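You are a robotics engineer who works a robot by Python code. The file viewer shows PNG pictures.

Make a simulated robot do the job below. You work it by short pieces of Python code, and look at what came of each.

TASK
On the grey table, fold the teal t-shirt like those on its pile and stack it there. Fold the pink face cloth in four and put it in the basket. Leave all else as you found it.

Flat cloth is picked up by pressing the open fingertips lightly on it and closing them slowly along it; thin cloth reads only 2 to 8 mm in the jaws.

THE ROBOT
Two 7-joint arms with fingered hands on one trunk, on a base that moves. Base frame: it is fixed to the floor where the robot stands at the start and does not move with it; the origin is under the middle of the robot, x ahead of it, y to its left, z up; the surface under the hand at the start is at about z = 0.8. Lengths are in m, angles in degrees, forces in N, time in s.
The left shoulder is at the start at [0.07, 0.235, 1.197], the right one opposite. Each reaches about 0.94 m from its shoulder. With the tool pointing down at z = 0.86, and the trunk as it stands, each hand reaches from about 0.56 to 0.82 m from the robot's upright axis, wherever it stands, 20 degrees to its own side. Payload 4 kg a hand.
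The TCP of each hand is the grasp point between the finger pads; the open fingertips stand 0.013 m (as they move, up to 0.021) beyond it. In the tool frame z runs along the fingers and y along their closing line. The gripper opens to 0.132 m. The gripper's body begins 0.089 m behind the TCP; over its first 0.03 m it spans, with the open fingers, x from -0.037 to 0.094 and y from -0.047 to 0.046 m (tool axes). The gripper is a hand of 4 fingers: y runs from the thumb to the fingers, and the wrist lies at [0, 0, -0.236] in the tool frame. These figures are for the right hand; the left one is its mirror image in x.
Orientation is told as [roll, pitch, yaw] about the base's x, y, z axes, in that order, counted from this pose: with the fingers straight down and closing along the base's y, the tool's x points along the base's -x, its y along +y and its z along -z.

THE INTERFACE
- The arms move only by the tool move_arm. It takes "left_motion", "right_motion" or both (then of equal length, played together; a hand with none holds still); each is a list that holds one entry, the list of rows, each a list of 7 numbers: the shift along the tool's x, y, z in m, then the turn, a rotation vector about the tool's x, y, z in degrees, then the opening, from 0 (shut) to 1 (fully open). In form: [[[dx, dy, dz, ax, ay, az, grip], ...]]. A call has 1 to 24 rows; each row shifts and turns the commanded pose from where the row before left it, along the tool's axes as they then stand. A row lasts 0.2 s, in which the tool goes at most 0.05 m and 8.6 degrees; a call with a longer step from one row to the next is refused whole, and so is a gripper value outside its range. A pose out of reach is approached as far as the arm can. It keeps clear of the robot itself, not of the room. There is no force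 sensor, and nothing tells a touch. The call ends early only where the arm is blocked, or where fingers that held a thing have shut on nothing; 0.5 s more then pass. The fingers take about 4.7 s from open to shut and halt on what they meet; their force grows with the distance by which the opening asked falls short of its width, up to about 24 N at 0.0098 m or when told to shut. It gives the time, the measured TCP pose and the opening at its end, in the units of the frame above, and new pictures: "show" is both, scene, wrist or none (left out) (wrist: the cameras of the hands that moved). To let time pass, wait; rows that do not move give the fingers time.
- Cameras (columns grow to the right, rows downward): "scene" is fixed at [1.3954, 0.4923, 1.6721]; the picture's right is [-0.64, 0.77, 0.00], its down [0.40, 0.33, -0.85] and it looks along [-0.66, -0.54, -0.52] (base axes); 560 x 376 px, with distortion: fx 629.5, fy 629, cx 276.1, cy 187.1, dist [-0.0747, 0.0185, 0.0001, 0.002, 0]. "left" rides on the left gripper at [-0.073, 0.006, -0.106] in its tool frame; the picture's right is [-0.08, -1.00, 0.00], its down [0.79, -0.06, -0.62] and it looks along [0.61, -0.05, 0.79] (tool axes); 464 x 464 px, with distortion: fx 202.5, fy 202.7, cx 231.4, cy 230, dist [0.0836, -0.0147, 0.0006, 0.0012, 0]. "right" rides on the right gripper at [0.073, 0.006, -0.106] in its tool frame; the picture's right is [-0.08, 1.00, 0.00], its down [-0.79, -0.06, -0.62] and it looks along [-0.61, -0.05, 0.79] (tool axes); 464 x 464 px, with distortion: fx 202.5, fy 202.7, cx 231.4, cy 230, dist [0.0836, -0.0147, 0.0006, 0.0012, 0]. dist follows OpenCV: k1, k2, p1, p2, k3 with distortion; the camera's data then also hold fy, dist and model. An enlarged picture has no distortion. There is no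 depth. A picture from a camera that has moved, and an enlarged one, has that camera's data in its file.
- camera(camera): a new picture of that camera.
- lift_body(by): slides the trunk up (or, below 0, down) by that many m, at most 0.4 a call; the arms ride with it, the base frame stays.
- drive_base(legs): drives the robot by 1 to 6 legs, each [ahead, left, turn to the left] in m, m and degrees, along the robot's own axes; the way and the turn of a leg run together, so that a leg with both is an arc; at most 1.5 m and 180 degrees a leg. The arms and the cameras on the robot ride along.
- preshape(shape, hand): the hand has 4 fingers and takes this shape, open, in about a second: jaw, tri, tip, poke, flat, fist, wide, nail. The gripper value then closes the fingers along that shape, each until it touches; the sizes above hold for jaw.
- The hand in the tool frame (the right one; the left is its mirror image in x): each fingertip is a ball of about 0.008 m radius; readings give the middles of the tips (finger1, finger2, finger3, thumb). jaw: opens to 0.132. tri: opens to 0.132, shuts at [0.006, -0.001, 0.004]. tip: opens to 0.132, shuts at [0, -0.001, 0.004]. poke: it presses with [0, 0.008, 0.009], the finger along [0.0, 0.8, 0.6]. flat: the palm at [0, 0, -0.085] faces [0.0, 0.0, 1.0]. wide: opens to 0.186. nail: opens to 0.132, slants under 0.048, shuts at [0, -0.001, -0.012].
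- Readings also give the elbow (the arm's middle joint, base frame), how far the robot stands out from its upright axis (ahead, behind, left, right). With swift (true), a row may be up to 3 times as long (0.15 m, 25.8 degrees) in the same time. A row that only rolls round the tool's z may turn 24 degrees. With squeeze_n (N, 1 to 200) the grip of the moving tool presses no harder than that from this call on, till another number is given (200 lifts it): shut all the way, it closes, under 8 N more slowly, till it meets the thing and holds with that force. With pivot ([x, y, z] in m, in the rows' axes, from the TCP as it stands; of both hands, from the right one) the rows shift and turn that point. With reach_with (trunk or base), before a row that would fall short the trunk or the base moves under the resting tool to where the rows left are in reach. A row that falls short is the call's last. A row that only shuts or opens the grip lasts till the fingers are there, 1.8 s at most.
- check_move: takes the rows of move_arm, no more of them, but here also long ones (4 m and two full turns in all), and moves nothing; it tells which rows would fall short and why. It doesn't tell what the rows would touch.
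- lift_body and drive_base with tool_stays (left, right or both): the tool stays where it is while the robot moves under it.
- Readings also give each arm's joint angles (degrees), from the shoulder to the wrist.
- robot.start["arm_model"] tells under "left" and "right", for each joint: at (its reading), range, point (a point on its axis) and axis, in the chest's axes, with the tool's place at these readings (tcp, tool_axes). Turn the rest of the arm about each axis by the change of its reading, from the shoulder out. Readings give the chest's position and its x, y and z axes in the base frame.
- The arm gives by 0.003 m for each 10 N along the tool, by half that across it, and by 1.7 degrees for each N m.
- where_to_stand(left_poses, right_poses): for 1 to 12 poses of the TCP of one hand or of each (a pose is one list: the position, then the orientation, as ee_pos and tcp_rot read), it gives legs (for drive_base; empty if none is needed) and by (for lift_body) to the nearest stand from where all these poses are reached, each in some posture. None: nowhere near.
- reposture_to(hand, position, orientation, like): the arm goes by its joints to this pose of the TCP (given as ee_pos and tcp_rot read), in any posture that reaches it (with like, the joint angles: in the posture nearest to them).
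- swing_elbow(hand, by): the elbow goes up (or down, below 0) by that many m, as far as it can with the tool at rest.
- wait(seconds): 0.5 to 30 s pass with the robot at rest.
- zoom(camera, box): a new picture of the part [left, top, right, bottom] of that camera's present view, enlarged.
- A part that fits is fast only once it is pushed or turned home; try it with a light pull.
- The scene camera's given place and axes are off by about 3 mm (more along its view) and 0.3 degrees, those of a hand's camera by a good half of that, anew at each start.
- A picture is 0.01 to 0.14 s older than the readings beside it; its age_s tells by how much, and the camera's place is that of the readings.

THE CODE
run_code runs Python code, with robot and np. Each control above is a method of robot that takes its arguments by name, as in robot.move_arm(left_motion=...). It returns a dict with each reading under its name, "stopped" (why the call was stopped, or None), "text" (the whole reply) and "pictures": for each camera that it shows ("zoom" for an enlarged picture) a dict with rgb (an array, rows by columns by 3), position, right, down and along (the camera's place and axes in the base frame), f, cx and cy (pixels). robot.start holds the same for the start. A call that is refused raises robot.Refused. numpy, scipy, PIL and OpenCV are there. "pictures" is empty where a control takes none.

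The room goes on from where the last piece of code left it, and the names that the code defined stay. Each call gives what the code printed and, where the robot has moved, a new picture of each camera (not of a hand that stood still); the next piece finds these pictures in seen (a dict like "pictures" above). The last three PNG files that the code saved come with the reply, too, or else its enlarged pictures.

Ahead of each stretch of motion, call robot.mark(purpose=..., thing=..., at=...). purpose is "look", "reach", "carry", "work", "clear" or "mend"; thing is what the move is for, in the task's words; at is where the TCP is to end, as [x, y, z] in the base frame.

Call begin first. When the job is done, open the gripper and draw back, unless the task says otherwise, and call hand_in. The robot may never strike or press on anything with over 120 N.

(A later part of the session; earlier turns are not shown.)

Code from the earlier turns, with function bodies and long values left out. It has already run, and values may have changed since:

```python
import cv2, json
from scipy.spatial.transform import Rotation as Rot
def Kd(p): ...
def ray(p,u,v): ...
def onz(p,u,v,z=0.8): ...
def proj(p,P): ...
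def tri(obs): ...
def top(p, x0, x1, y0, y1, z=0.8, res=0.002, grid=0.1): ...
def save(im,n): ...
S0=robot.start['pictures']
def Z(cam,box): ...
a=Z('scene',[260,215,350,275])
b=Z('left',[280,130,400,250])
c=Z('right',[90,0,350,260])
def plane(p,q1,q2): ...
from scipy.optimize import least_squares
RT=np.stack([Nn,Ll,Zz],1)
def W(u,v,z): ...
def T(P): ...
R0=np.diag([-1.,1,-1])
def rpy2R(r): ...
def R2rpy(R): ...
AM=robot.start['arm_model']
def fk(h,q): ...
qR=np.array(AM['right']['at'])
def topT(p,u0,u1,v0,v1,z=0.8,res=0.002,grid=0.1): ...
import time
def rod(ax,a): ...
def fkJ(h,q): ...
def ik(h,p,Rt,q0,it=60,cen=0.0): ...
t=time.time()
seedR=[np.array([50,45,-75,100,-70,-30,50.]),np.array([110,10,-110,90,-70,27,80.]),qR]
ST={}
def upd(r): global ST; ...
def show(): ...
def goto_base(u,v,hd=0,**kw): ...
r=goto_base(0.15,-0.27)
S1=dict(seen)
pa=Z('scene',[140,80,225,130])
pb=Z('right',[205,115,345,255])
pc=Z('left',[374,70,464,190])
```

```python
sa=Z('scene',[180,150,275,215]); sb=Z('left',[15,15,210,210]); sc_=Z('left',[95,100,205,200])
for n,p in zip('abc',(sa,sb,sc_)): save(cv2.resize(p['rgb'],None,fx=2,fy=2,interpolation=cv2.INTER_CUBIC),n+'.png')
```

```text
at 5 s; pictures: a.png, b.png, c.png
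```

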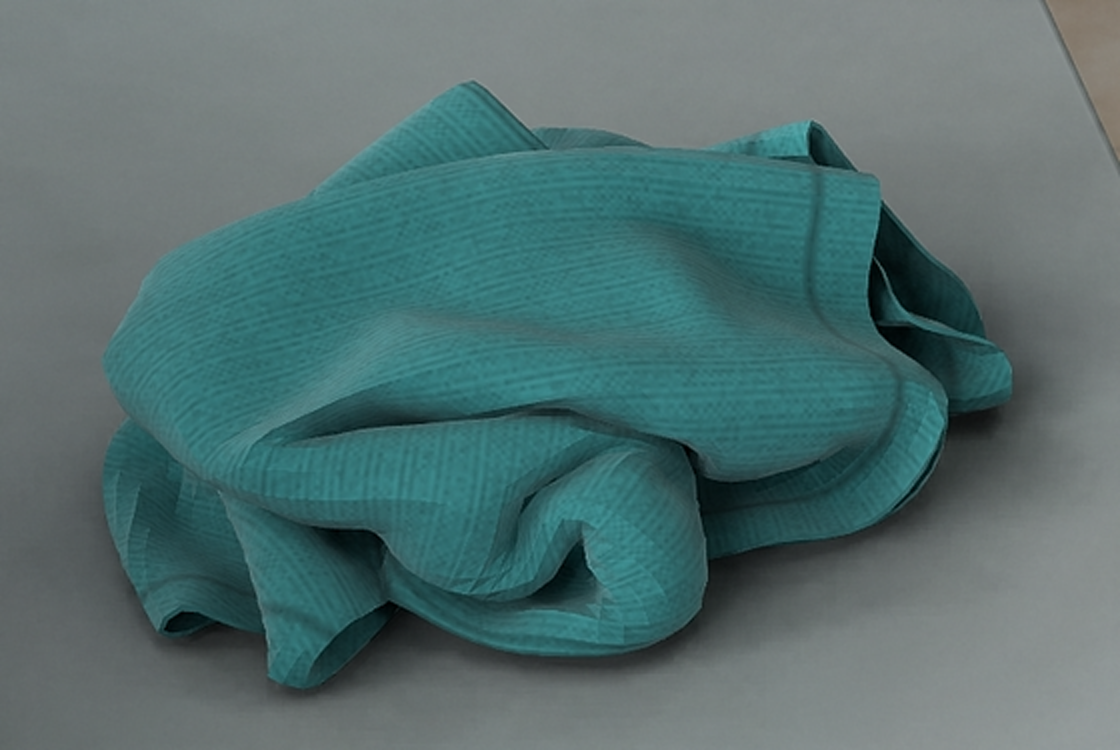

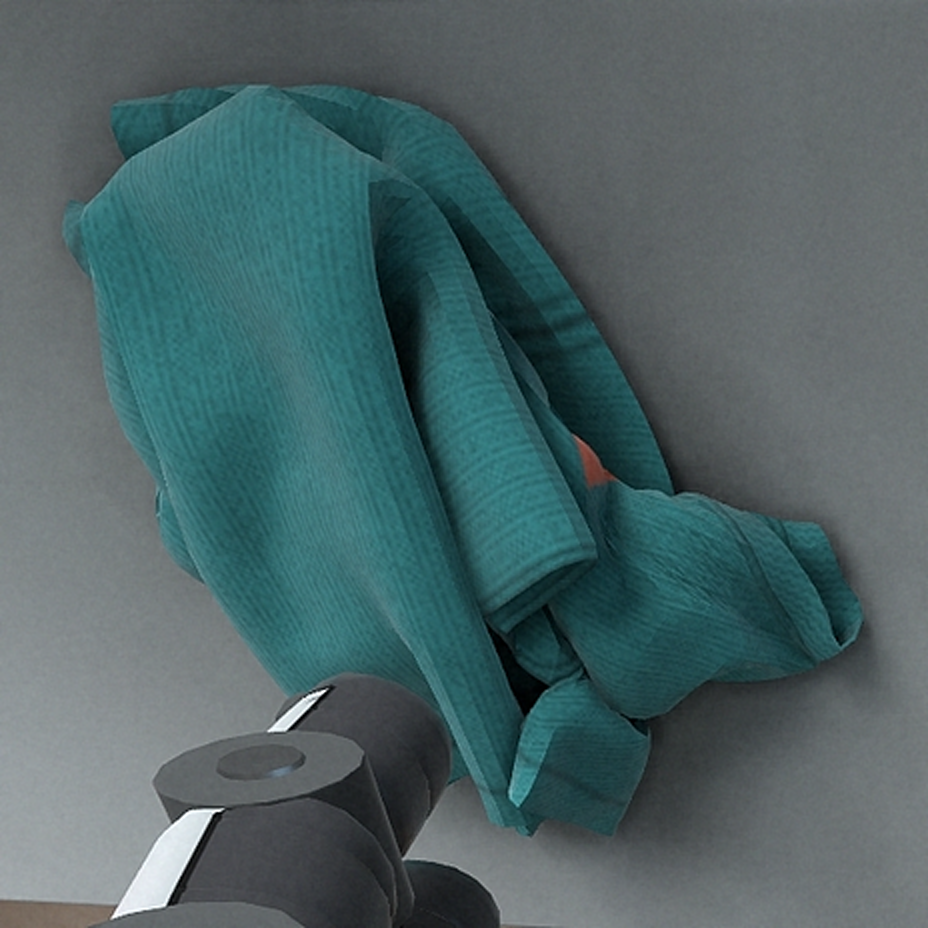

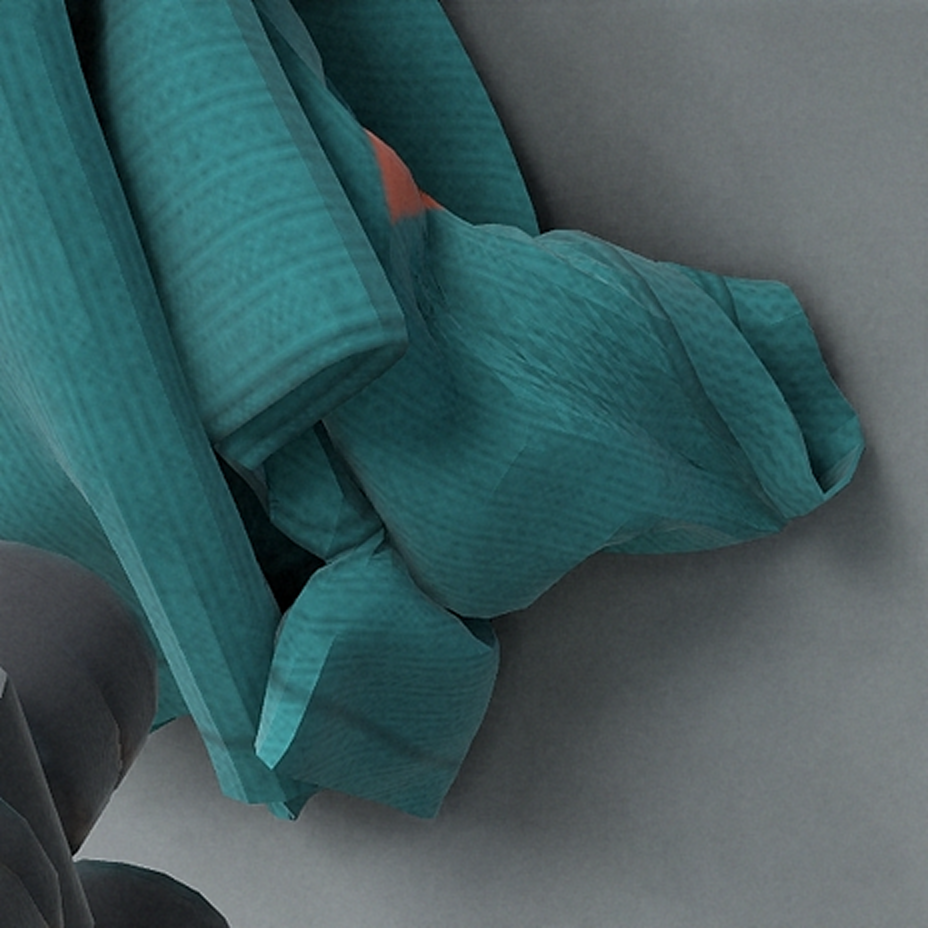

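```python
def tt(name,obs):
    P,e=tri(obs);print(name,T(P).round(4),e);return T(P)
k=1.7
tt('neck R',[(pa,87/k,269/k),(pb,263/k,724/k)])
tt('neck L',[(pa,111/k,396/k),(pb,516/k,703/k)])
tt('sh R',[(pa,158/k,195/k),(pb,150/k,688/k)])
tt('sh L',[(pa,210/k,421/k),(pb,628/k,648/k)])
tt('fold L',[(pa,835/k,352/k),(pb,688/k,125/k),(pc,437/k,660/k)])
tt('fold R',[(pa,755/k,135/k),(pb,77/k,200/k)])
tt('table near right',[(S1['scene'],235,77),(S1['right'],66,50.5)])
tt('table far right',[(S1['scene'],77,91),(S1['right'],178,301)])
for z in (0.78,0.79,0.8,0.81):
    print(z,[T(onz(S1['left'],*q,z)).round(3) for q in((0,203),(160,212),(330,220),(463,227))],[T(onz(S1['right'],*q,z)).round(3) for q in((66,50.5),(260,29),(400,5))])
tt('hem a',[(sa,880/2,178/2),(sc_,222/2,798/2)])
tt('sleeve tip',[(sa,474/2,82/2),(sc_,408/2,345/2)])
tt('cuff',[(sa,812/2,122/2),(sc_,270/2,768/2)])
tt('far tube',[(sa,160/2,635/2),(sb,113/2,105/2)])
save(topT(S1['right'],0.4,0.95,-1.05,-0.5,z=0.84,res=0.0008,grid=0.05),'a.png')
save(topT(S1['left'],0.4,0.85,-0.45,0.0,z=0.84,res=0.0006,grid=0.05),'b.png')
save(topT(S0['right'],0.4,0.85,-0.45,0.0,z=0.84,res=0.0006,grid=0.05),'c.png')
```

```text
neck R [ 0.8073 -0.7942  0.8172] [0.0094, 0.0094]
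neck L [ 0.8044 -0.6914  0.8191] [0.009, 0.009]
sh R [ 0.7823 -0.8391  0.8202] [0.0083, 0.0083]
sh L [ 0.7764 -0.6527  0.8244] [0.0079, 0.0079]
fold L [ 0.5866 -0.6696  0.8257] [0.009, 0.0045, 0.0088]
fold R [ 0.5921 -0.844   0.8176] [0.0051, 0.0051]
table near right [ 0.4556 -1.0529  0.7677] [0.0008, 0.0008]
table far right [ 1.0638 -1.0408  0.7841] [0.0144, 0.0144]
0.78 [array([0.442, 0.091, 0.78 ]), array([ 0.444, -0.229,  0.78 ]), array([ 0.448, -0.617,  0.78 ]), array([ 0.447, -0.907,  0.78 ])] [array([ 0.456, -1.046,  0.78 ]), array([ 0.456, -0.77 ,  0.78 ]), array([ 0.457, -0.593,  0.78 ])]
0.79 [array([0.449, 0.079, 0.79 ]), array([ 0.451, -0.233,  0.79 ]), array([ 0.454, -0.611,  0.79 ]), array([ 0.454, -0.893,  0.79 ])] [array([ 0.456, -1.04 ,  0.79 ]), array([ 0.457, -0.771,  0.79 ]), array([ 0.458, -0.598,  0.79 ])]
0.8 [array([0.455, 0.067, 0.8  ]), array([ 0.457, -0.236,  0.8  ]), array([ 0.461, -0.605,  0.8  ]), array([ 0.46 , -0.879,  0.8  ])] [array([ 0.457, -1.034,  0.8  ]), array([ 0.458, -0.772,  0.8  ]), array([ 0.458, -0.603,  0.8  ])]
0.81 [array([0.462, 0.055, 0.81 ]), array([ 0.464, -0.24 ,  0.81 ]), array([ 0.467, -0.599,  0.81 ]), array([ 0.467, -0.866,  0.81 ])] [array([ 0.458, -1.028,  0.81 ]), array([ 0.459, -0.773,  0.81 ]), array([ 0.459, -0.609,  0.81 ])]
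hem a [ 0.5335 -0.1993  0.8496] [0.0025, 0.0025]
sleeve tip [ 0.6217 -0.2543  0.8549] [0.001, 0.001]
cuff [ 0.5459 -0.2147  0.858 ] [0.0032, 0.0032]
far tube [ 0.7144 -0.1219  0.7956] [0.0, 0.0]
at 5 s; pictures: a.png, b.png, c.png
```

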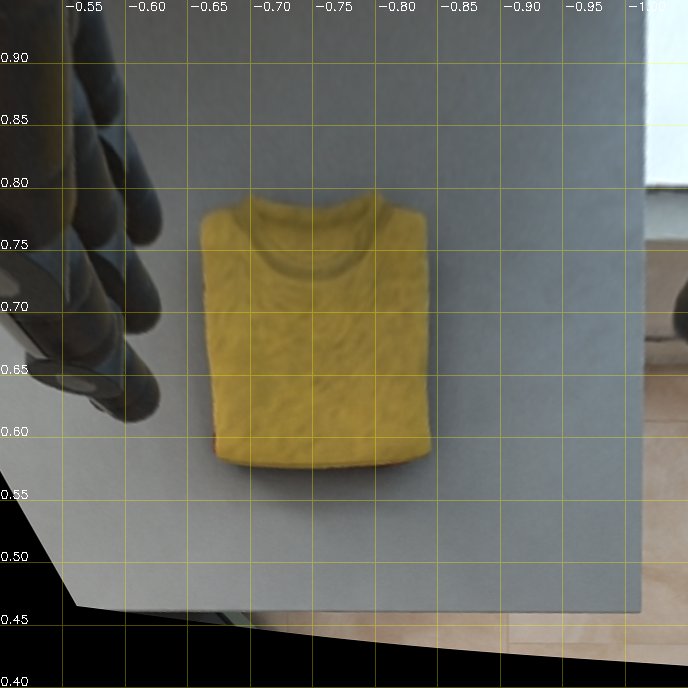

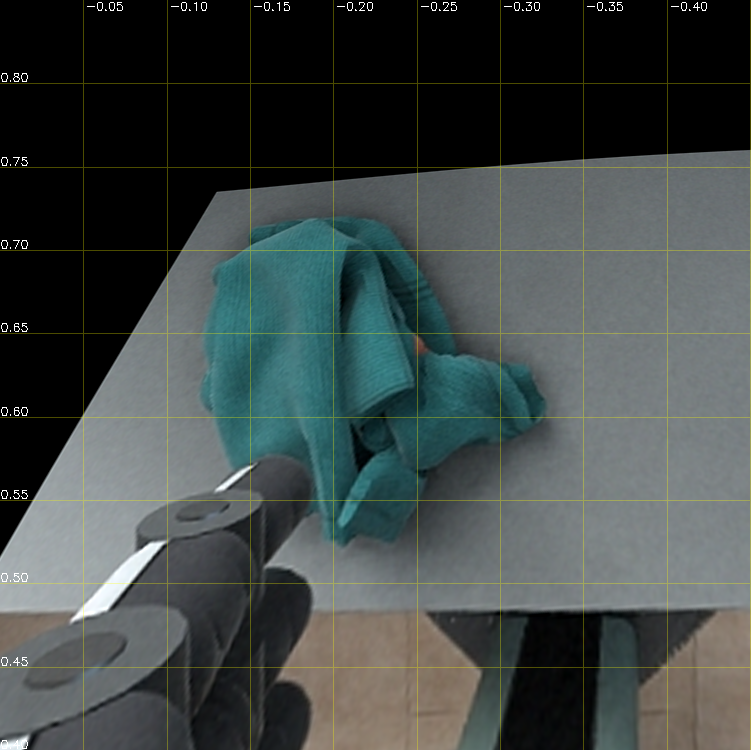

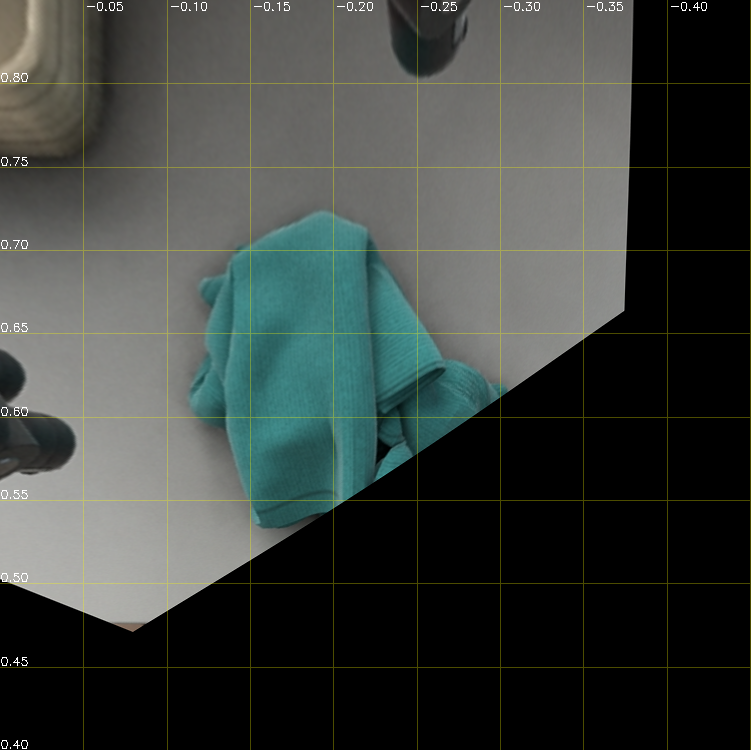

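```python
k=1.7
PTS=[([(pa,87/k,269/k)],[(pb,263/k,724/k)],None),
([(pa,111/k,396/k)],[(pb,516/k,703/k)],None),
([(pa,158/k,195/k)],[(pb,150/k,688/k)],None),
([(pa,835/k,352/k)],[(pb,688/k,125/k),(pc,437/k,660/k)],None),
([(S1['scene'],235,77)],[(S1['right'],66,50.5)],0.0),
([(S1['scene'],77,91)],[(S1['right'],178,301)],0.0),
([(a,247.5,156.5)],[(b,202,233)],0.004),
([(sa,474/2,82/2)],[(sc_,408/2,345/2),(c,119,100)],None),
([(sa,160/2,635/2)],[(sb,113/2,105/2)],None),
([(S0['scene'],184,253.5)],[(c,386,459)],0.004),
]
SC=np.zeros(6)
def fix(p,x=None):
    x=SC if x is None else x
    if np.linalg.norm(np.array(p['position'])-[1.3954,0.4923,1.6721])>1e-3: return p
    q=dict(p);R=cv2.Rodrigues(np.array(x[:3]))[0]
    for kk in('right','down','along'):q[kk]=R@np.array(p[kk])
    q['position']=np.array(p['position'])+x[3:6];return q
def res(x):
    out=list(x[:3]/np.radians(0.3))+list(x[3:6]/0.004)+[(x[6]-0.8)/0.02]
    for i,(so,ho,zz) in enumerate(PTS):
        P=x[7+3*i:10+3*i]
        for p,u,v in so:
            C,r=ray(fix(p,x),u,v);d=P-C;out+=list((d-r*(r@d))/0.002)
        for p,u,v in ho:
            C,r=ray(p,u,v);d=P-C;out+=list((d-r*(r@d))/0.004)
        if zz is not None: out.append((P[2]-x[6]-zz)/0.002)
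    # table edge
    for p,u,v,s in [(fix(a,x),243,0,.002),(fix(a,x),414,374,.002),(b,0,142,.004),(b,206,348,.004),(S1['left'],160,212,.004),(S1['left'],330,220,.004),(S1['right'],260,29,.004),(fix(S0['scene'],x),235,77,.003)]:
        Q=T(onz(p,u,v,x[6]));out.append((Q[0]-x[-2]-x[-1]*Q[1])/s)
    return np.array(out)
x0=np.r_[np.zeros(6),0.8,np.concatenate([tri(s+h)[0] for s,h,_ in PTS]),0.457,0]
s=least_squares(res,x0,x_scale=0.01);SC=s.x[:6]
print(np.degrees(SC[:3]),SC[3:],s.x[6],s.x[-2:],s.cost)
for i in range(len(PTS)):print(T(s.x[7+3*i:10+3*i]).round(4))
def Z(cam,box):
    return fix(robot.zoom(camera=cam,box=[int(x) for x in box])['pictures']['zoom'])
# check against fingertips
def tips(h,st=None):
    st=st or ST
    return np.array(st[h+'_ee_pos'])+np.array(st[h+'_fingertips'])@rpy2R(st[h+'_tcp_rot']).T
im=cv2.resize(S0['scene']['rgb'],None,fx=4,fy=4,interpolation=cv2.INTER_CUBIC)
for h in('left','right'):
    for p,col in((S0['scene'],(255,0,0)),(fix(S0['scene']),(0,255,0))):
        for uv in proj(p,tips(h,robot.start)): cv2.circle(im,tuple(int(t) for t in (uv+0.5)*4),3,col,-1)
save(im[400:1000,700:1600],'a.png')
```

```text
[-0.58823762  0.20927918 -0.06942687] [0.00088331 0.00076027 0.00174416] 0.8026628624445471 [ 0.45805528 -0.00274997] 4.993821257137054
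[ 0.8015 -0.7969  0.8353]
[ 0.7987 -0.6973  0.8355]
[ 0.7769 -0.8403  0.8397]
[ 0.5863 -0.6712  0.839 ]
[ 0.4602 -1.0328  0.8027]
[ 1.0572 -1.0383  0.8021]
[0.4845 0.0754 0.8068]
[ 0.6241 -0.26    0.8718]
[ 0.7155 -0.1316  0.81  ]
[0.7577 0.0696 0.8077]
at 5 s; pictures: a.png
```

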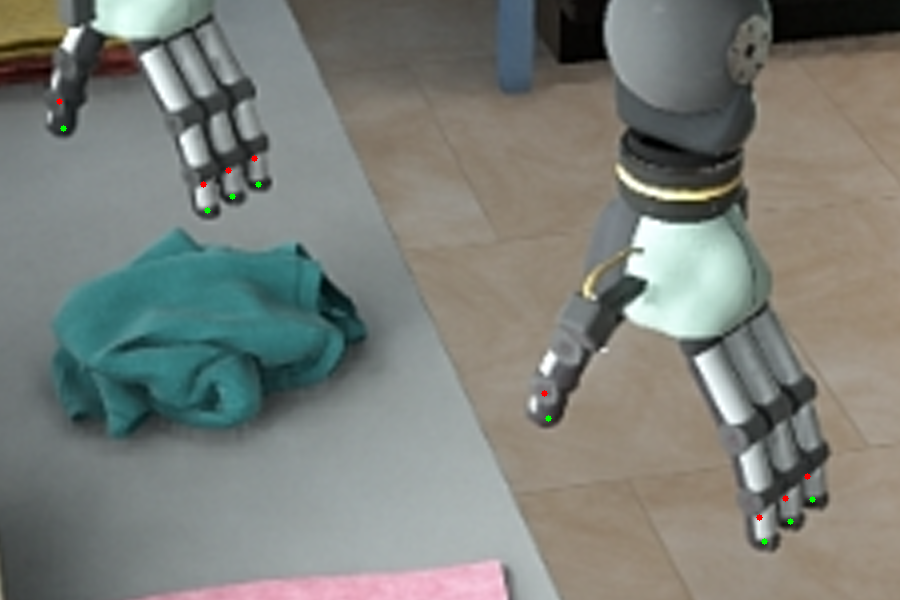

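```python
from scipy.spatial.transform import Slerp
ZT=0.801
def ori(yaw,fwd=0,side=0):
    # table frame. yaw of the hand; fwd: fingers lean to +u; side: fingers lean to +v
    Ry=Rot.from_euler('z',yaw,degrees=True).as_matrix()@R0
    d=np.array([np.tan(np.radians(fwd)),np.tan(np.radians(side)),-1.]);d/=np.linalg.norm(d)
    ax=np.cross([0,0,-1.],d);s=np.linalg.norm(ax)
    return (rod(ax/s,np.arctan2(s,-d[2])) if s>1e-9 else np.eye(3))@Ry
CMD={}
def meas(h): return T(ST[h+'_ee_pos']),RT.T@rpy2R(ST[h+'_tcp_rot'])
def sync(hs=('left','right')):
    for h in hs:
        p,R=meas(h);CMD[h]=[p,R,CMD[h][2] if h in CMD else 1.0]
sync()
def ang(A,B): return np.degrees(np.linalg.norm(Rot.from_matrix(A.T@B).as_rotvec()))
def plan(left=None,right=None,step=0.04,rot=8.0,n=None):
    # waypoints: (pos or None, R or None, grip or None); both lists have equal length
    wp={h:w for h,w in(('left',left),('right',right)) if w}
    cur={h:list(CMD[h]) for h in wp};poses={h:[] for h in wp}
    m=max(len(w) for w in wp.values())
    for i in range(m):
        tg={}
        for h in wp:
            w=wp[h][i] if i<len(wp[h]) and wp[h][i] is not None else (None,None,None)
            tg[h]=[np.array(w[0],float) if w[0] is not None else cur[h][0],w[1] if w[1] is not None else cur[h][1],w[2] if w[2] is not None else cur[h][2]]
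        st=step[i] if isinstance(step,(list,tuple)) else step
        k=max(max(np.linalg.norm(tg[h][0]-cur[h][0])/st,ang(cur[h][1],tg[h][1])/rot) for h in wp)
        k=max(1,int(np.ceil(k-1e-6)))
        if n is not None: k=max(k,n[i] if isinstance(n,(list,tuple)) else n)
        for h in wp:
            rv=Rot.from_matrix(cur[h][1].T@tg[h][1]).as_rotvec()
            for j in range(1,k+1):
                s=j/k;poses[h].append([cur[h][0]+(tg[h][0]-cur[h][0])*s,cur[h][1]@Rot.from_rotvec(rv*s).as_matrix(),tg[h][2] if n is None else cur[h][2]+(tg[h][2]-cur[h][2])*s])
            cur[h]=tg[h]
    return poses
def torows(h,ps,start=None):
    p,R,g=start or CMD[h];rows=[]
    for P,Q,G in ps:
        rows.append([float(x) for x in np.r_[R.T@(P-p),np.degrees(Rot.from_matrix(R.T@Q).as_rotvec()),np.clip(G,0,1)]]);p,R=P,Q
    return rows
def check(poses):
    N=len(next(iter(poses.values())));sub=max(1,int(np.ceil(N/24)))
    idx=sorted(set(list(range(N-1,-1,-sub))))
    r=robot.check_move(**{h+'_motion':[torows(h,[ps[i] for i in idx])] for h,ps in poses.items()});print(N,'rows:',r['text'])
def run(poses,**kw):
    N=len(next(iter(poses.values())));r=None
    for i in range(0,N,24):
        r=upd(robot.move_arm(**{h+'_motion':[torows(h,ps[i:i+24])] for h,ps in poses.items()},**kw))
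        bad=False
        for h,ps in poses.items():
            CMD[h]=list(ps[min(N,i+24)-1]);p,R=meas(h);e=p-CMD[h][0];ea=ang(R,CMD[h][1])
            if np.linalg.norm(e)>0.002 or ea>1: print(' off',h,e.round(4),round(ea,1))
            if np.linalg.norm(e)>0.015 or ea>6 or r['stopped']: bad=True
        if bad:
            print('SHORT',r['text'][:600]);sync(list(poses));raise RuntimeError('move fell short')
    return r
def mark(purpose,thing,p): robot.mark(purpose=purpose,thing=thing,at=[float(x) for x in W(*p)])
def Tip(h): return np.array([T(p) for p in tips(h)])
print(tt('hem',[(fix(sa),880/2,178/2),(sc_,222/2,798/2)]),tt('cuff',[(fix(sa),812/2,122/2),(sc_,270/2,768/2)]))
P=plan(left=[((0.51,-0.19,0.95),ori(90,20,0),0.45)],right=[((0.49,-0.47,1.00),ori(70,10,25),0.5)])
check(P)
```

```text
hem [ 0.5375 -0.2065  0.8638] [0.0007, 0.0007]
cuff [ 0.5499 -0.2218  0.8725] [0.0001, 0.0001]
[ 0.53754974 -0.20651903  0.86376913] [ 0.54990584 -0.22177115  0.87249666]
12 rows: right hand would fall short: row 10, 11, 12 (row 10: joint 4 at its end (1 is at the shoulder); short by 0.028 m and 6.0 degrees; the last pose is in reach with the trunk moved by 0.05 m; with reach_with the robot looks for a place from which the rows are in reach)
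left fingertips at the last pose, as now bent (base frame): [[0.245, -0.402, 0.921], [0.231, -0.42, 0.921], [0.217, -0.439, 0.921], [0.342, -0.507, 0.973]]
right fingertips at the last pose, as now bent (base frame): [[0.041, -0.617, 0.986], [0.058, -0.606, 0.996], [0.076, -0.595, 1.006], [0.136, -0.733, 0.998]]
at 5 s; pictures: scene
```

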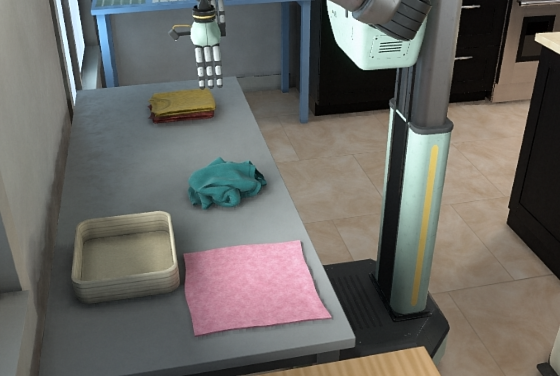

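```python
P=plan(left=[((0.51,-0.19,0.95),ori(90,15,0),0.45)],right=[((0.57,-0.50,1.00),ori(70,0,20),0.6)])
check(P)
mark('reach','teal t-shirt',(0.51,-0.19,0.95))
run(P);show();print(ST['left_fingertips'],ST['right_fingertips'])
```

```text
12 rows: every row is in reach
left fingertips at the last pose, as now bent (base frame): [[0.243, -0.401, 0.927], [0.229, -0.419, 0.927], [0.215, -0.437, 0.927], [0.343, -0.508, 0.967]]
right fingertips at the last pose, as now bent (base frame): [[0.082, -0.692, 0.998], [0.101, -0.681, 1.005], [0.12, -0.669, 1.012], [0.181, -0.805, 0.989]]
 off left [-0.0006  0.0018  0.0008] 0.1
left T [ 0.5094 -0.1882  0.9508] rpyT [-14.9  -0.1  90. ] w 0.0595 q [108.0, 16.0, -117.8, 141.3, -70.3, -18.8, 31.9]
right T [ 0.5692 -0.4988  1.0013] rpyT [  7.3 -18.8  68.7] w 0.079 q [-41.2, 129.5, 25.2, 128.7, -35.9, 17.3, -2.3]
base T [ 0.156 -0.277  0.   ] -0.5 chest [-0.0481, -0.3162, 1.2984] t 8.2
[[-0.023, 0.0371, 0.0055], [0.0004, 0.0367, 0.004], [0.0226, 0.0368, 0.0053], [-0.0008, -0.0399, 0.0045]] [[0.0231, 0.0475, 0.0057], [-0.0004, 0.0471, 0.0051], [-0.0228, 0.0476, 0.0047], [-0.0003, -0.0496, 0.0041]]
at 8 s; pictures: scene, right, left
```

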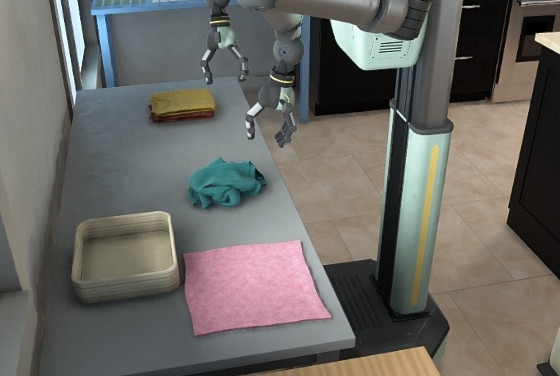

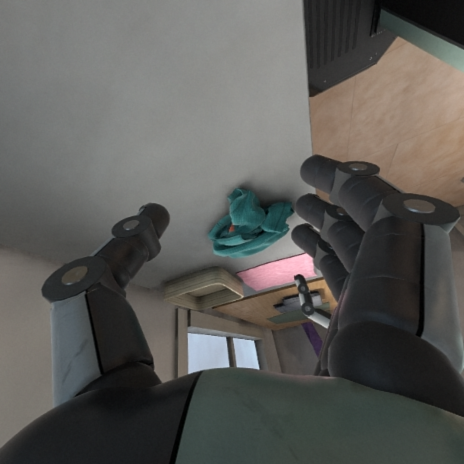

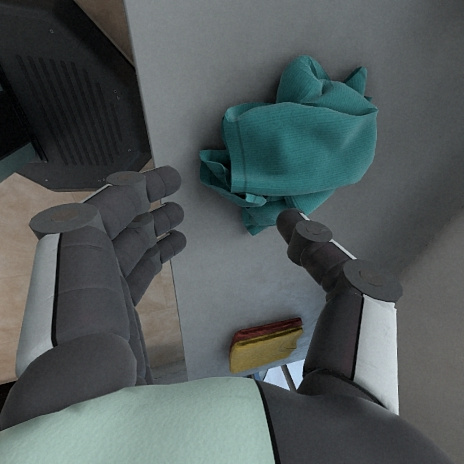

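```python
la=Z('left',[185,110,295,220]); ra=Z('right',[200,170,305,275])
def up(p,n,k=2,rot=False):
    im=cv2.resize(p['rgb'],None,fx=k,fy=k,interpolation=cv2.INTER_CUBIC)
    save(im[::-1,::-1].copy() if rot else im,n)
up(la,'a.png');up(ra,'b.png',rot=True)
```

```text
at 8 s; pictures: a.png, b.png
```

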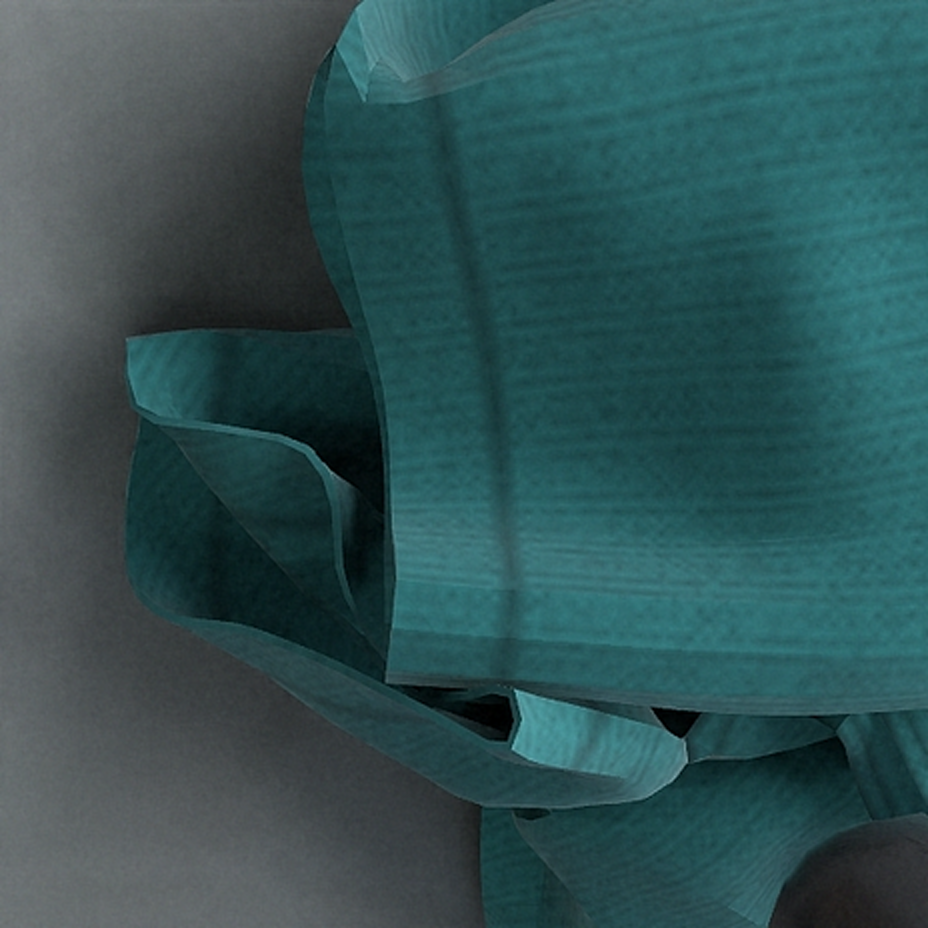

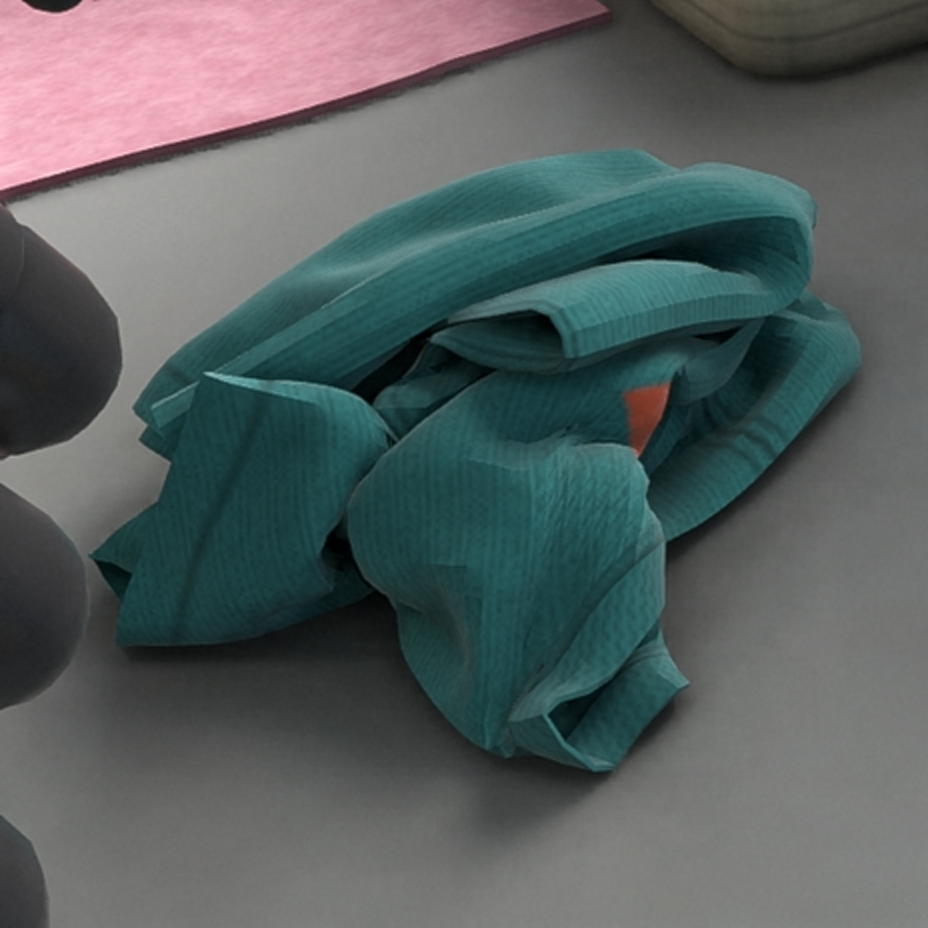

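```python
fs=fix(sa)
def polytri(pA,ptsA,pB,polyB,k=2,name=''):
    polyB=np.array(polyB,float)/k
    dense=np.concatenate([np.linspace(polyB[i],polyB[i+1],15) for i in range(len(polyB)-1)])
    for q in ptsA:
        best=min((tri([(pA,q[0]/k,q[1]/k),(pB,*d)]) for d in dense),key=lambda t:t[1][0])
        print(name,q,T(best[0]).round(4),best[1][0])
tt('corner',[(fs,440,89),(sc_,111,399),(la,194,341.5),(ra,(927-152)/2,(927-405)/2)])
polytri(fs,[(880,178),(880,205),(870,260),(870,310),(885,345),(945,400)],la,[(388,683),(395,560),(385,420),(350,300),(325,200),(335,50),(365,100)],name='hem')
polytri(fs,[(818,165),(818,230),(808,280),(825,320),(895,375)],la,[(502,685),(515,600),(500,440),(470,270),(435,90)],name='stitch')
polytri(fs,[(875,260),(893,295),(915,315),(990,345)],la,[(355,620),(340,560),(335,490),(305,447),(230,428),(140,412)],name='cuff')
```

```text
corner [ 0.5375 -0.2124  0.8629] [0.0023, 0.0057, 0.0063, 0.0043]
hem (880, 178) [ 0.5354 -0.2152  0.8593] 0.0
hem (880, 205) [ 0.5365 -0.2099  0.8551] 0.0001
hem (870, 260) [ 0.5397 -0.2067  0.8425] 0.0
hem (870, 310) [ 0.5412 -0.201   0.8324] 0.0001
hem (885, 345) [ 0.5395 -0.1914  0.8282] 0.0
hem (945, 400) [ 0.5324 -0.154   0.8338] 0.0
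stitch (818, 165) [ 0.5497 -0.2174  0.8634] 0.0001
stitch (818, 230) [ 0.5522 -0.2042  0.8534] 0.0
stitch (808, 280) [ 0.5553 -0.2031  0.8412] 0.0001
stitch (825, 320) [ 0.5534 -0.1905  0.8371] 0.0002
stitch (895, 375) [ 0.543  -0.1588  0.839 ] 0.0001
cuff (875, 260) [ 0.5364 -0.2198  0.8349] 0.0001
cuff (893, 295) [ 0.5344 -0.2073  0.8321] 0.0
cuff (915, 315) [ 0.5305 -0.2004  0.83  ] 0.0
cuff (990, 345) [ 0.513  -0.199   0.8204] 0.0
at 8 s; pictures: none, as the robot has not moved
```

```python
rr=lambda L:[(927-x,927-y) for x,y in L]
polytri(fs,[(818,168),(760,160),(700,151),(640,147),(560,148)],la,[(388,683),(510,688),(660,708),(800,713),(927,710)],name='ridge')
polytri(ra,rr([(205,373),(260,380),(340,390),(375,415),(390,445)]),la,[(513,748),(560,765),(630,778),(688,750),(670,785)],name='cufftop')
polytri(ra,rr([(450,320),(550,315),(570,355)]),sc_,[(218,443),(300,385),(390,335),(408,345)],name='tube')
polytri(ra,rr([(380,400),(430,345),(400,430)]),sc_,[(265,470),(270,520),(330,560),(385,530)],name='low')
a1=topT(la,0.49,0.63,-0.28,-0.14,z=0.865,res=0.0002,grid=0.02);a2=topT(sc_,0.49,0.63,-0.28,-0.14,z=0.865,res=0.0002,grid=0.02)
save(np.hstack([a1,a2]),'a.png')
```

```text
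ridge (818, 168) [ 0.5493 -0.2207  0.8609] 0.0002
ridge (760, 160) [ 0.5627 -0.2216  0.8642] 0.0002
ridge (700, 151) [ 0.5765 -0.2222  0.8677] 0.0
ridge (640, 147) [ 0.5907 -0.2218  0.8709] 0.0002
ridge (560, 148) [ 0.6088 -0.2226  0.8718] 0.0006
cufftop (722, 554) [ 0.5545 -0.2262  0.8715] 0.0
cufftop (667, 547) [ 0.5656 -0.2312  0.868 ] 0.0001
cufftop (587, 537) [ 0.5814 -0.2335  0.8594] 0.0008
cufftop (552, 512) [ 0.5863 -0.238   0.8521] 0.0017
cufftop (537, 482) [ 0.5884 -0.2418  0.8458] 0.0005
tube (477, 607) [ 0.6116 -0.2326  0.8676] 0.0
tube (377, 612) [ 0.628  -0.2603  0.8768] 0.0003
tube (357, 572) [ 0.6282 -0.2584  0.8662] 0.0036
low (547, 527) [ 0.5925 -0.2205  0.8455] 0.0001
low (497, 582) [ 0.5995 -0.255   0.8777] 0.0022
low (527, 497) [ 0.59   -0.2444  0.8522] 0.002
at 8 s; pictures: a.png
```

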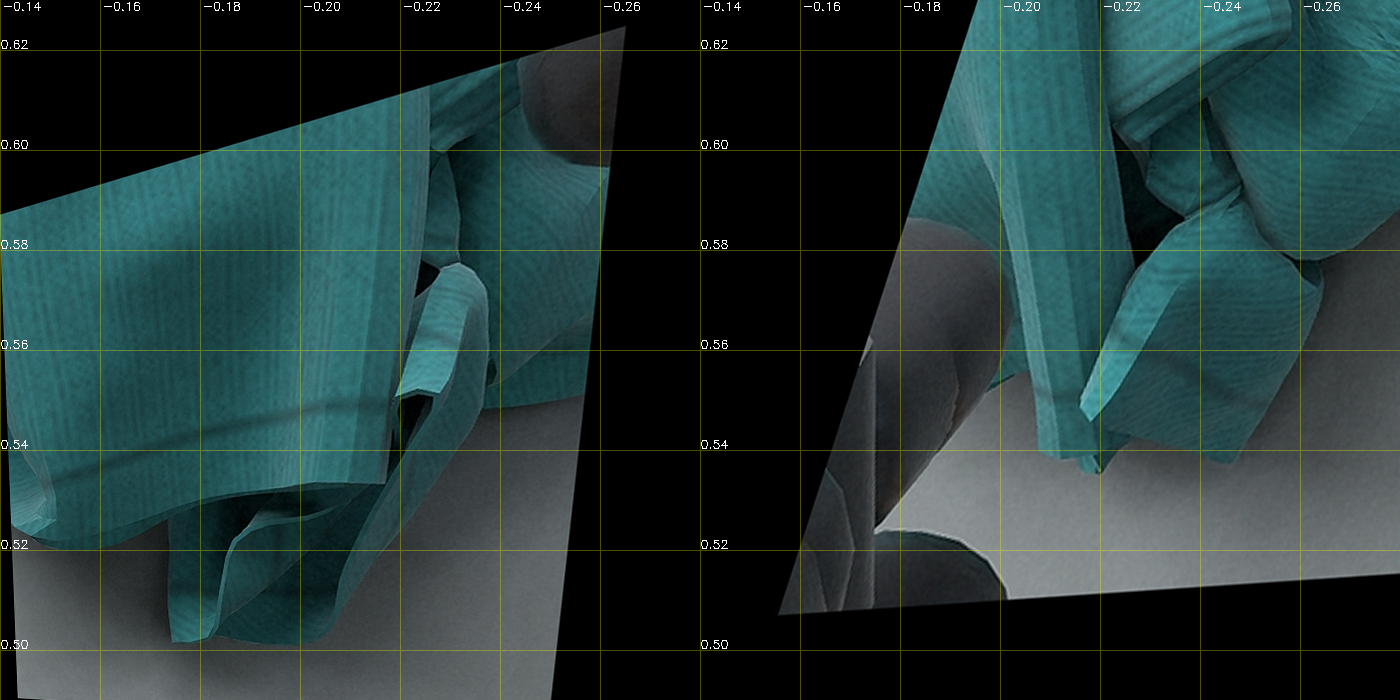

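```python
R1=ori(30)
P=plan(left=[((0.578,-0.214,0.895),R1,0.28),((0.578,-0.214,0.858),R1,0.28)],step=[0.04,0.013])
check(P)
mark('reach','teal t-shirt',(0.578,-0.214,0.858))
run(P);show();print(Tip('left').round(3))
def box(p,P3,half):
    u,v=proj(p,W(*P3))[0];h,w=p['rgb'].shape[:2];hv=half*h/w
    u=np.clip(u,half,w-half);v=np.clip(v,hv,h-hv)
    return [u-half,v-hv,u+half,v+hv]
def cam(c): return fix(robot.camera(camera=c)['pictures'][c])
def look(c,P3,half,n,k=1.6,rot=False):
    p=cam(c);z=Z(c,box(p,P3,half));up(z,n,k,rot);return z
look('right',(0.578,-0.214,0.858),40,'a.png',rot=True);look('left',(0.578,-0.214,0.858),90,'b.png');look('scene',(0.578,-0.214,0.858),47,'c.png')
```

```text
11 rows: every row is in reach
left fingertips at the last pose, as now bent (base frame): [[0.351, -0.49, 0.854], [0.328, -0.486, 0.854], [0.306, -0.483, 0.854], [0.317, -0.563, 0.855]]
left T [ 0.5771 -0.2125  0.8584] rpyT [ 0.2  0.  29.8] w 0.037 q [98.3, 15.8, -124.7, 111.1, -57.0, -3.7, -57.7]
right T [ 0.5694 -0.4992  1.0014] rpyT [  7.3 -18.8  68.7] w 0.079 q [-41.1, 129.4, 25.2, 128.7, -36.0, 17.4, -2.3]
base T [ 0.156 -0.277  0.   ] -0.5 chest [-0.0479, -0.3166, 1.2974] t 10.9
[[ 0.583 -0.177  0.853]
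 [ 0.563 -0.19   0.853]
 [ 0.543 -0.201  0.853]
 [ 0.591 -0.236  0.854]]
at 11 s; pictures: scene, left, a.png, b.png, c.png
```

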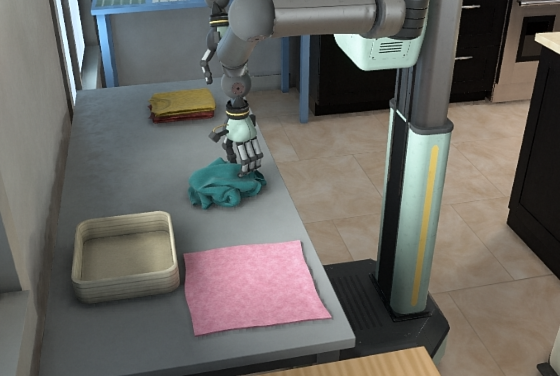

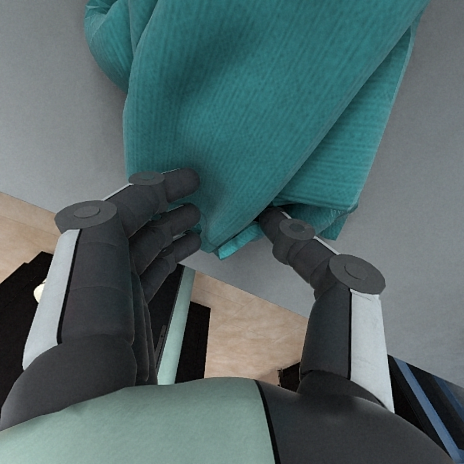

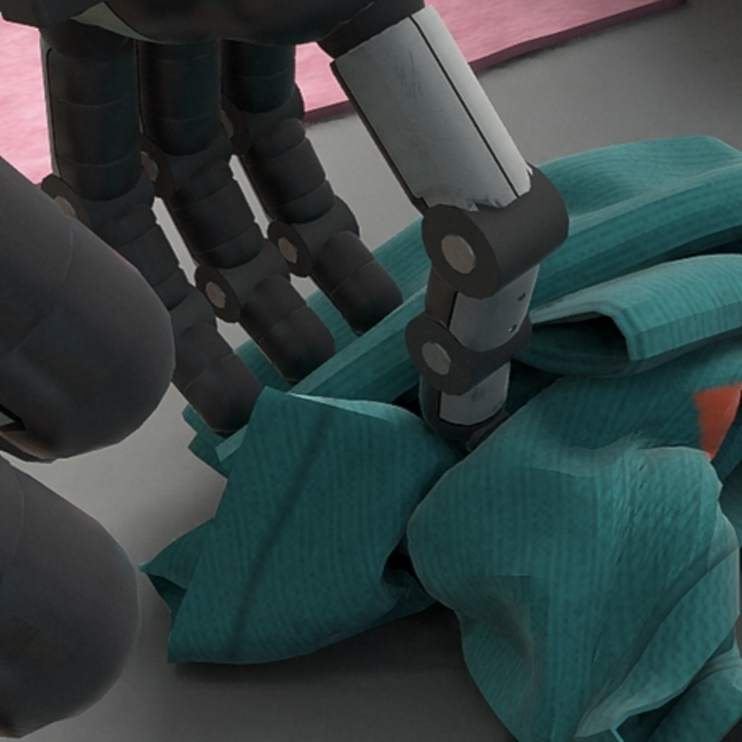

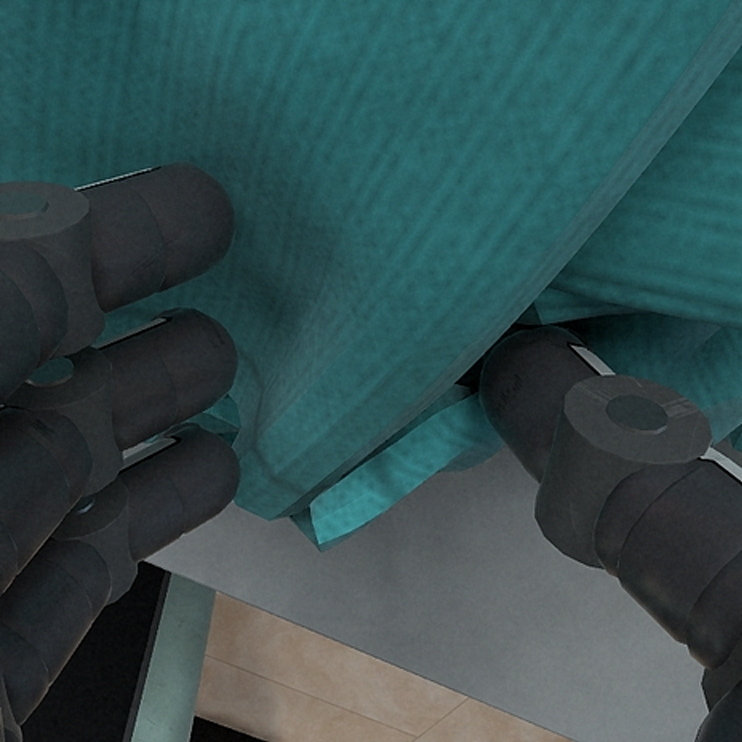

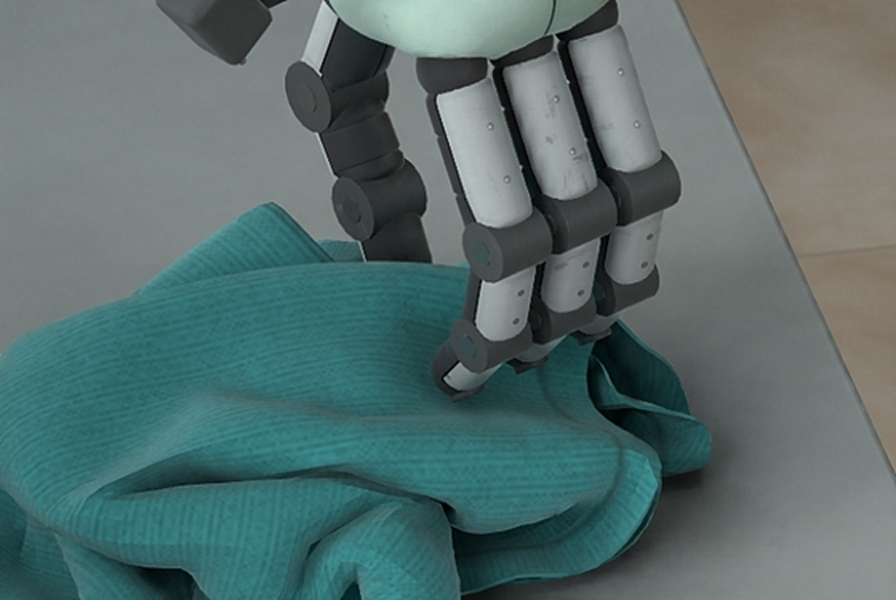

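```python
run(plan(left=[((0.577,-0.213,0.856),None,0.0)]))
run(plan(left=[(None,None,0.0)]))
print(ST['left_gripper_width'],ST['left_fingertips'],ST['clock'])
mark('work','teal t-shirt',(0.60,-0.20,0.96))
run(plan(left=[((0.58,-0.205,0.89),None,0.0),((0.60,-0.20,0.96),ori(45),0.0)],step=[0.017,0.03]))
show();print(ST['left_fingertips'])
look('right',(0.6,-0.2,0.9),70,'a.png',rot=True);look('left',(0.6,-0.2,0.955),90,'b.png');look('scene',(0.6,-0.2,0.88),75,'c.png')
```

```text
0.0025 [[-0.023, 0.0088, 0.0066], [0.0, 0.0094, 0.0059], [0.0223, 0.0091, 0.0048], [-0.0003, -0.0114, 0.0045]] 12.3
 off left [-0.0008  0.002   0.0012] 0.1
left T [ 0.5992 -0.198   0.9612] rpyT [ 0.   0.1 45.1] w 0.0 q [108.9, 21.8, -117.7, 115.5, -64.2, 7.2, -43.2]
right T [ 0.5692 -0.499   1.0015] rpyT [  7.3 -18.8  68.7] w 0.079 q [-41.4, 129.5, 25.1, 128.6, -35.8, 17.2, -2.4]
base T [ 0.155 -0.277  0.   ] -0.5 chest [-0.0481, -0.3163, 1.2995] t 14.1
[[-0.0231, -0.0086, 0.0003], [-0.0005, 0.0137, 0.0094], [0.0227, -0.0089, -0.0008], [0.0004, -0.0021, 0.0021]]
at 15 s; pictures: scene, left, a.png, b.png, c.png
```

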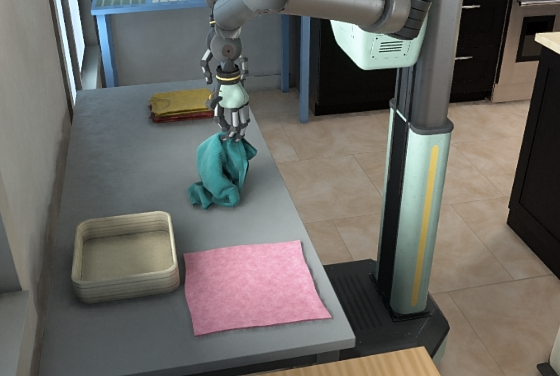

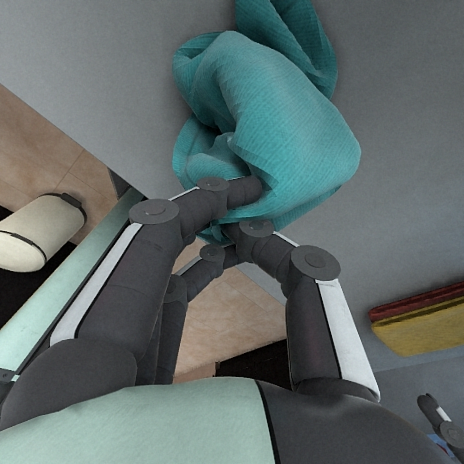

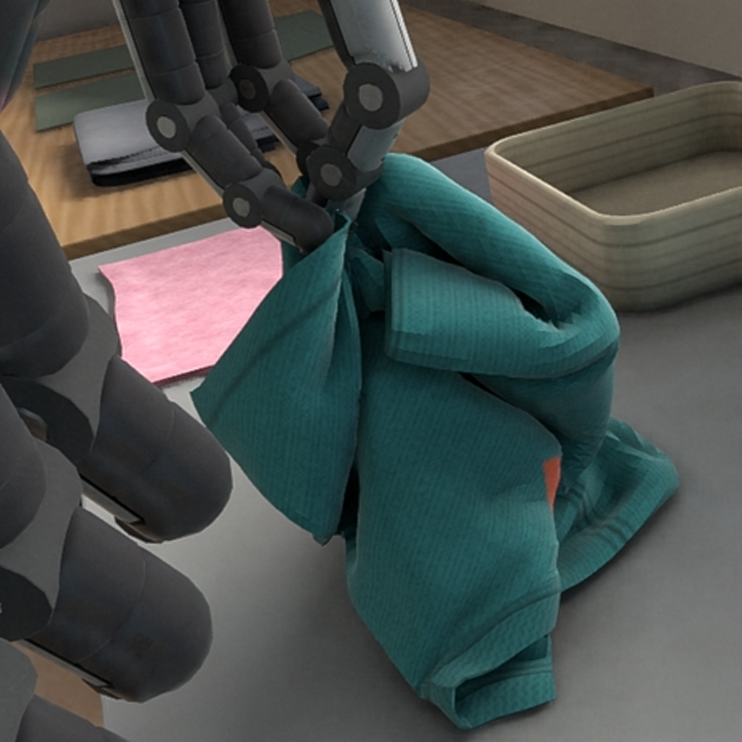

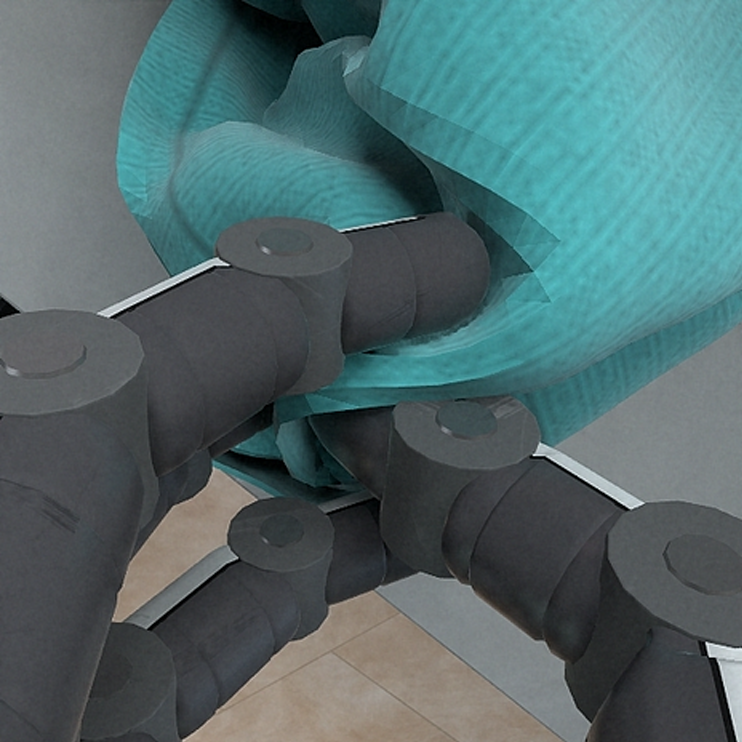

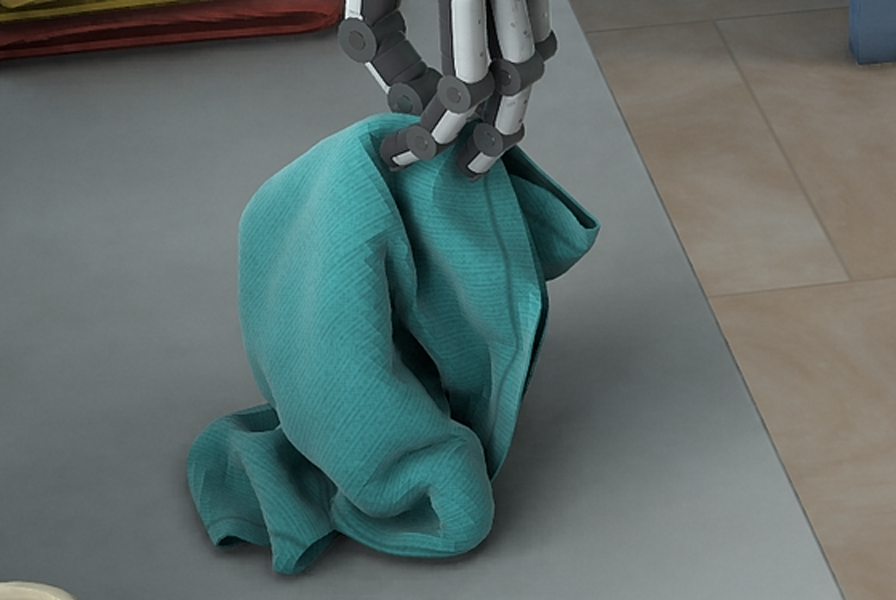

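```python
P=plan(left=[((0.64,-0.22,1.16),ori(90,10,-15),0.0)],step=0.03)
check(P)
mark('work','teal t-shirt',(0.64,-0.22,1.16))
run(P);show();print(ST['left_fingertips'])
look('right',(0.64,-0.22,1.0),120,'a.png',k=2,rot=True);look('left',(0.64,-0.22,1.1),130,'b.png');s_=Z('scene',[130,0,330,215]);up(s_,'c.png',2)
```

```text
7 rows: every row is in reach
left fingertips at the last pose, as now bent (base frame): [[0.389, -0.554, 1.157], [0.357, -0.56, 1.15], [0.361, -0.588, 1.169], [0.369, -0.568, 1.159]]
 off left [-0.0013  0.0019  0.0008] 0.1
left T [ 0.6387 -0.2181  1.1608] rpyT [-10.1  14.8  88.6] w 0.0 q [123.8, 35.8, -100.7, 118.7, -68.2, 19.4, -0.9]
right T [ 0.5692 -0.4987  1.0016] rpyT [  7.3 -18.8  68.7] w 0.079 q [-40.9, 129.4, 25.2, 128.6, -36.1, 17.6, -2.3]
base T [ 0.156 -0.277  0.   ] -0.5 chest [-0.048, -0.3157, 1.2965] t 16.8
[[-0.0231, -0.0086, 0.0003], [-0.0003, 0.0144, 0.009], [0.0227, -0.0089, -0.0008], [0.0, -0.0012, 0.0006]]
at 18 s; pictures: scene, left, a.png, b.png, c.png
```

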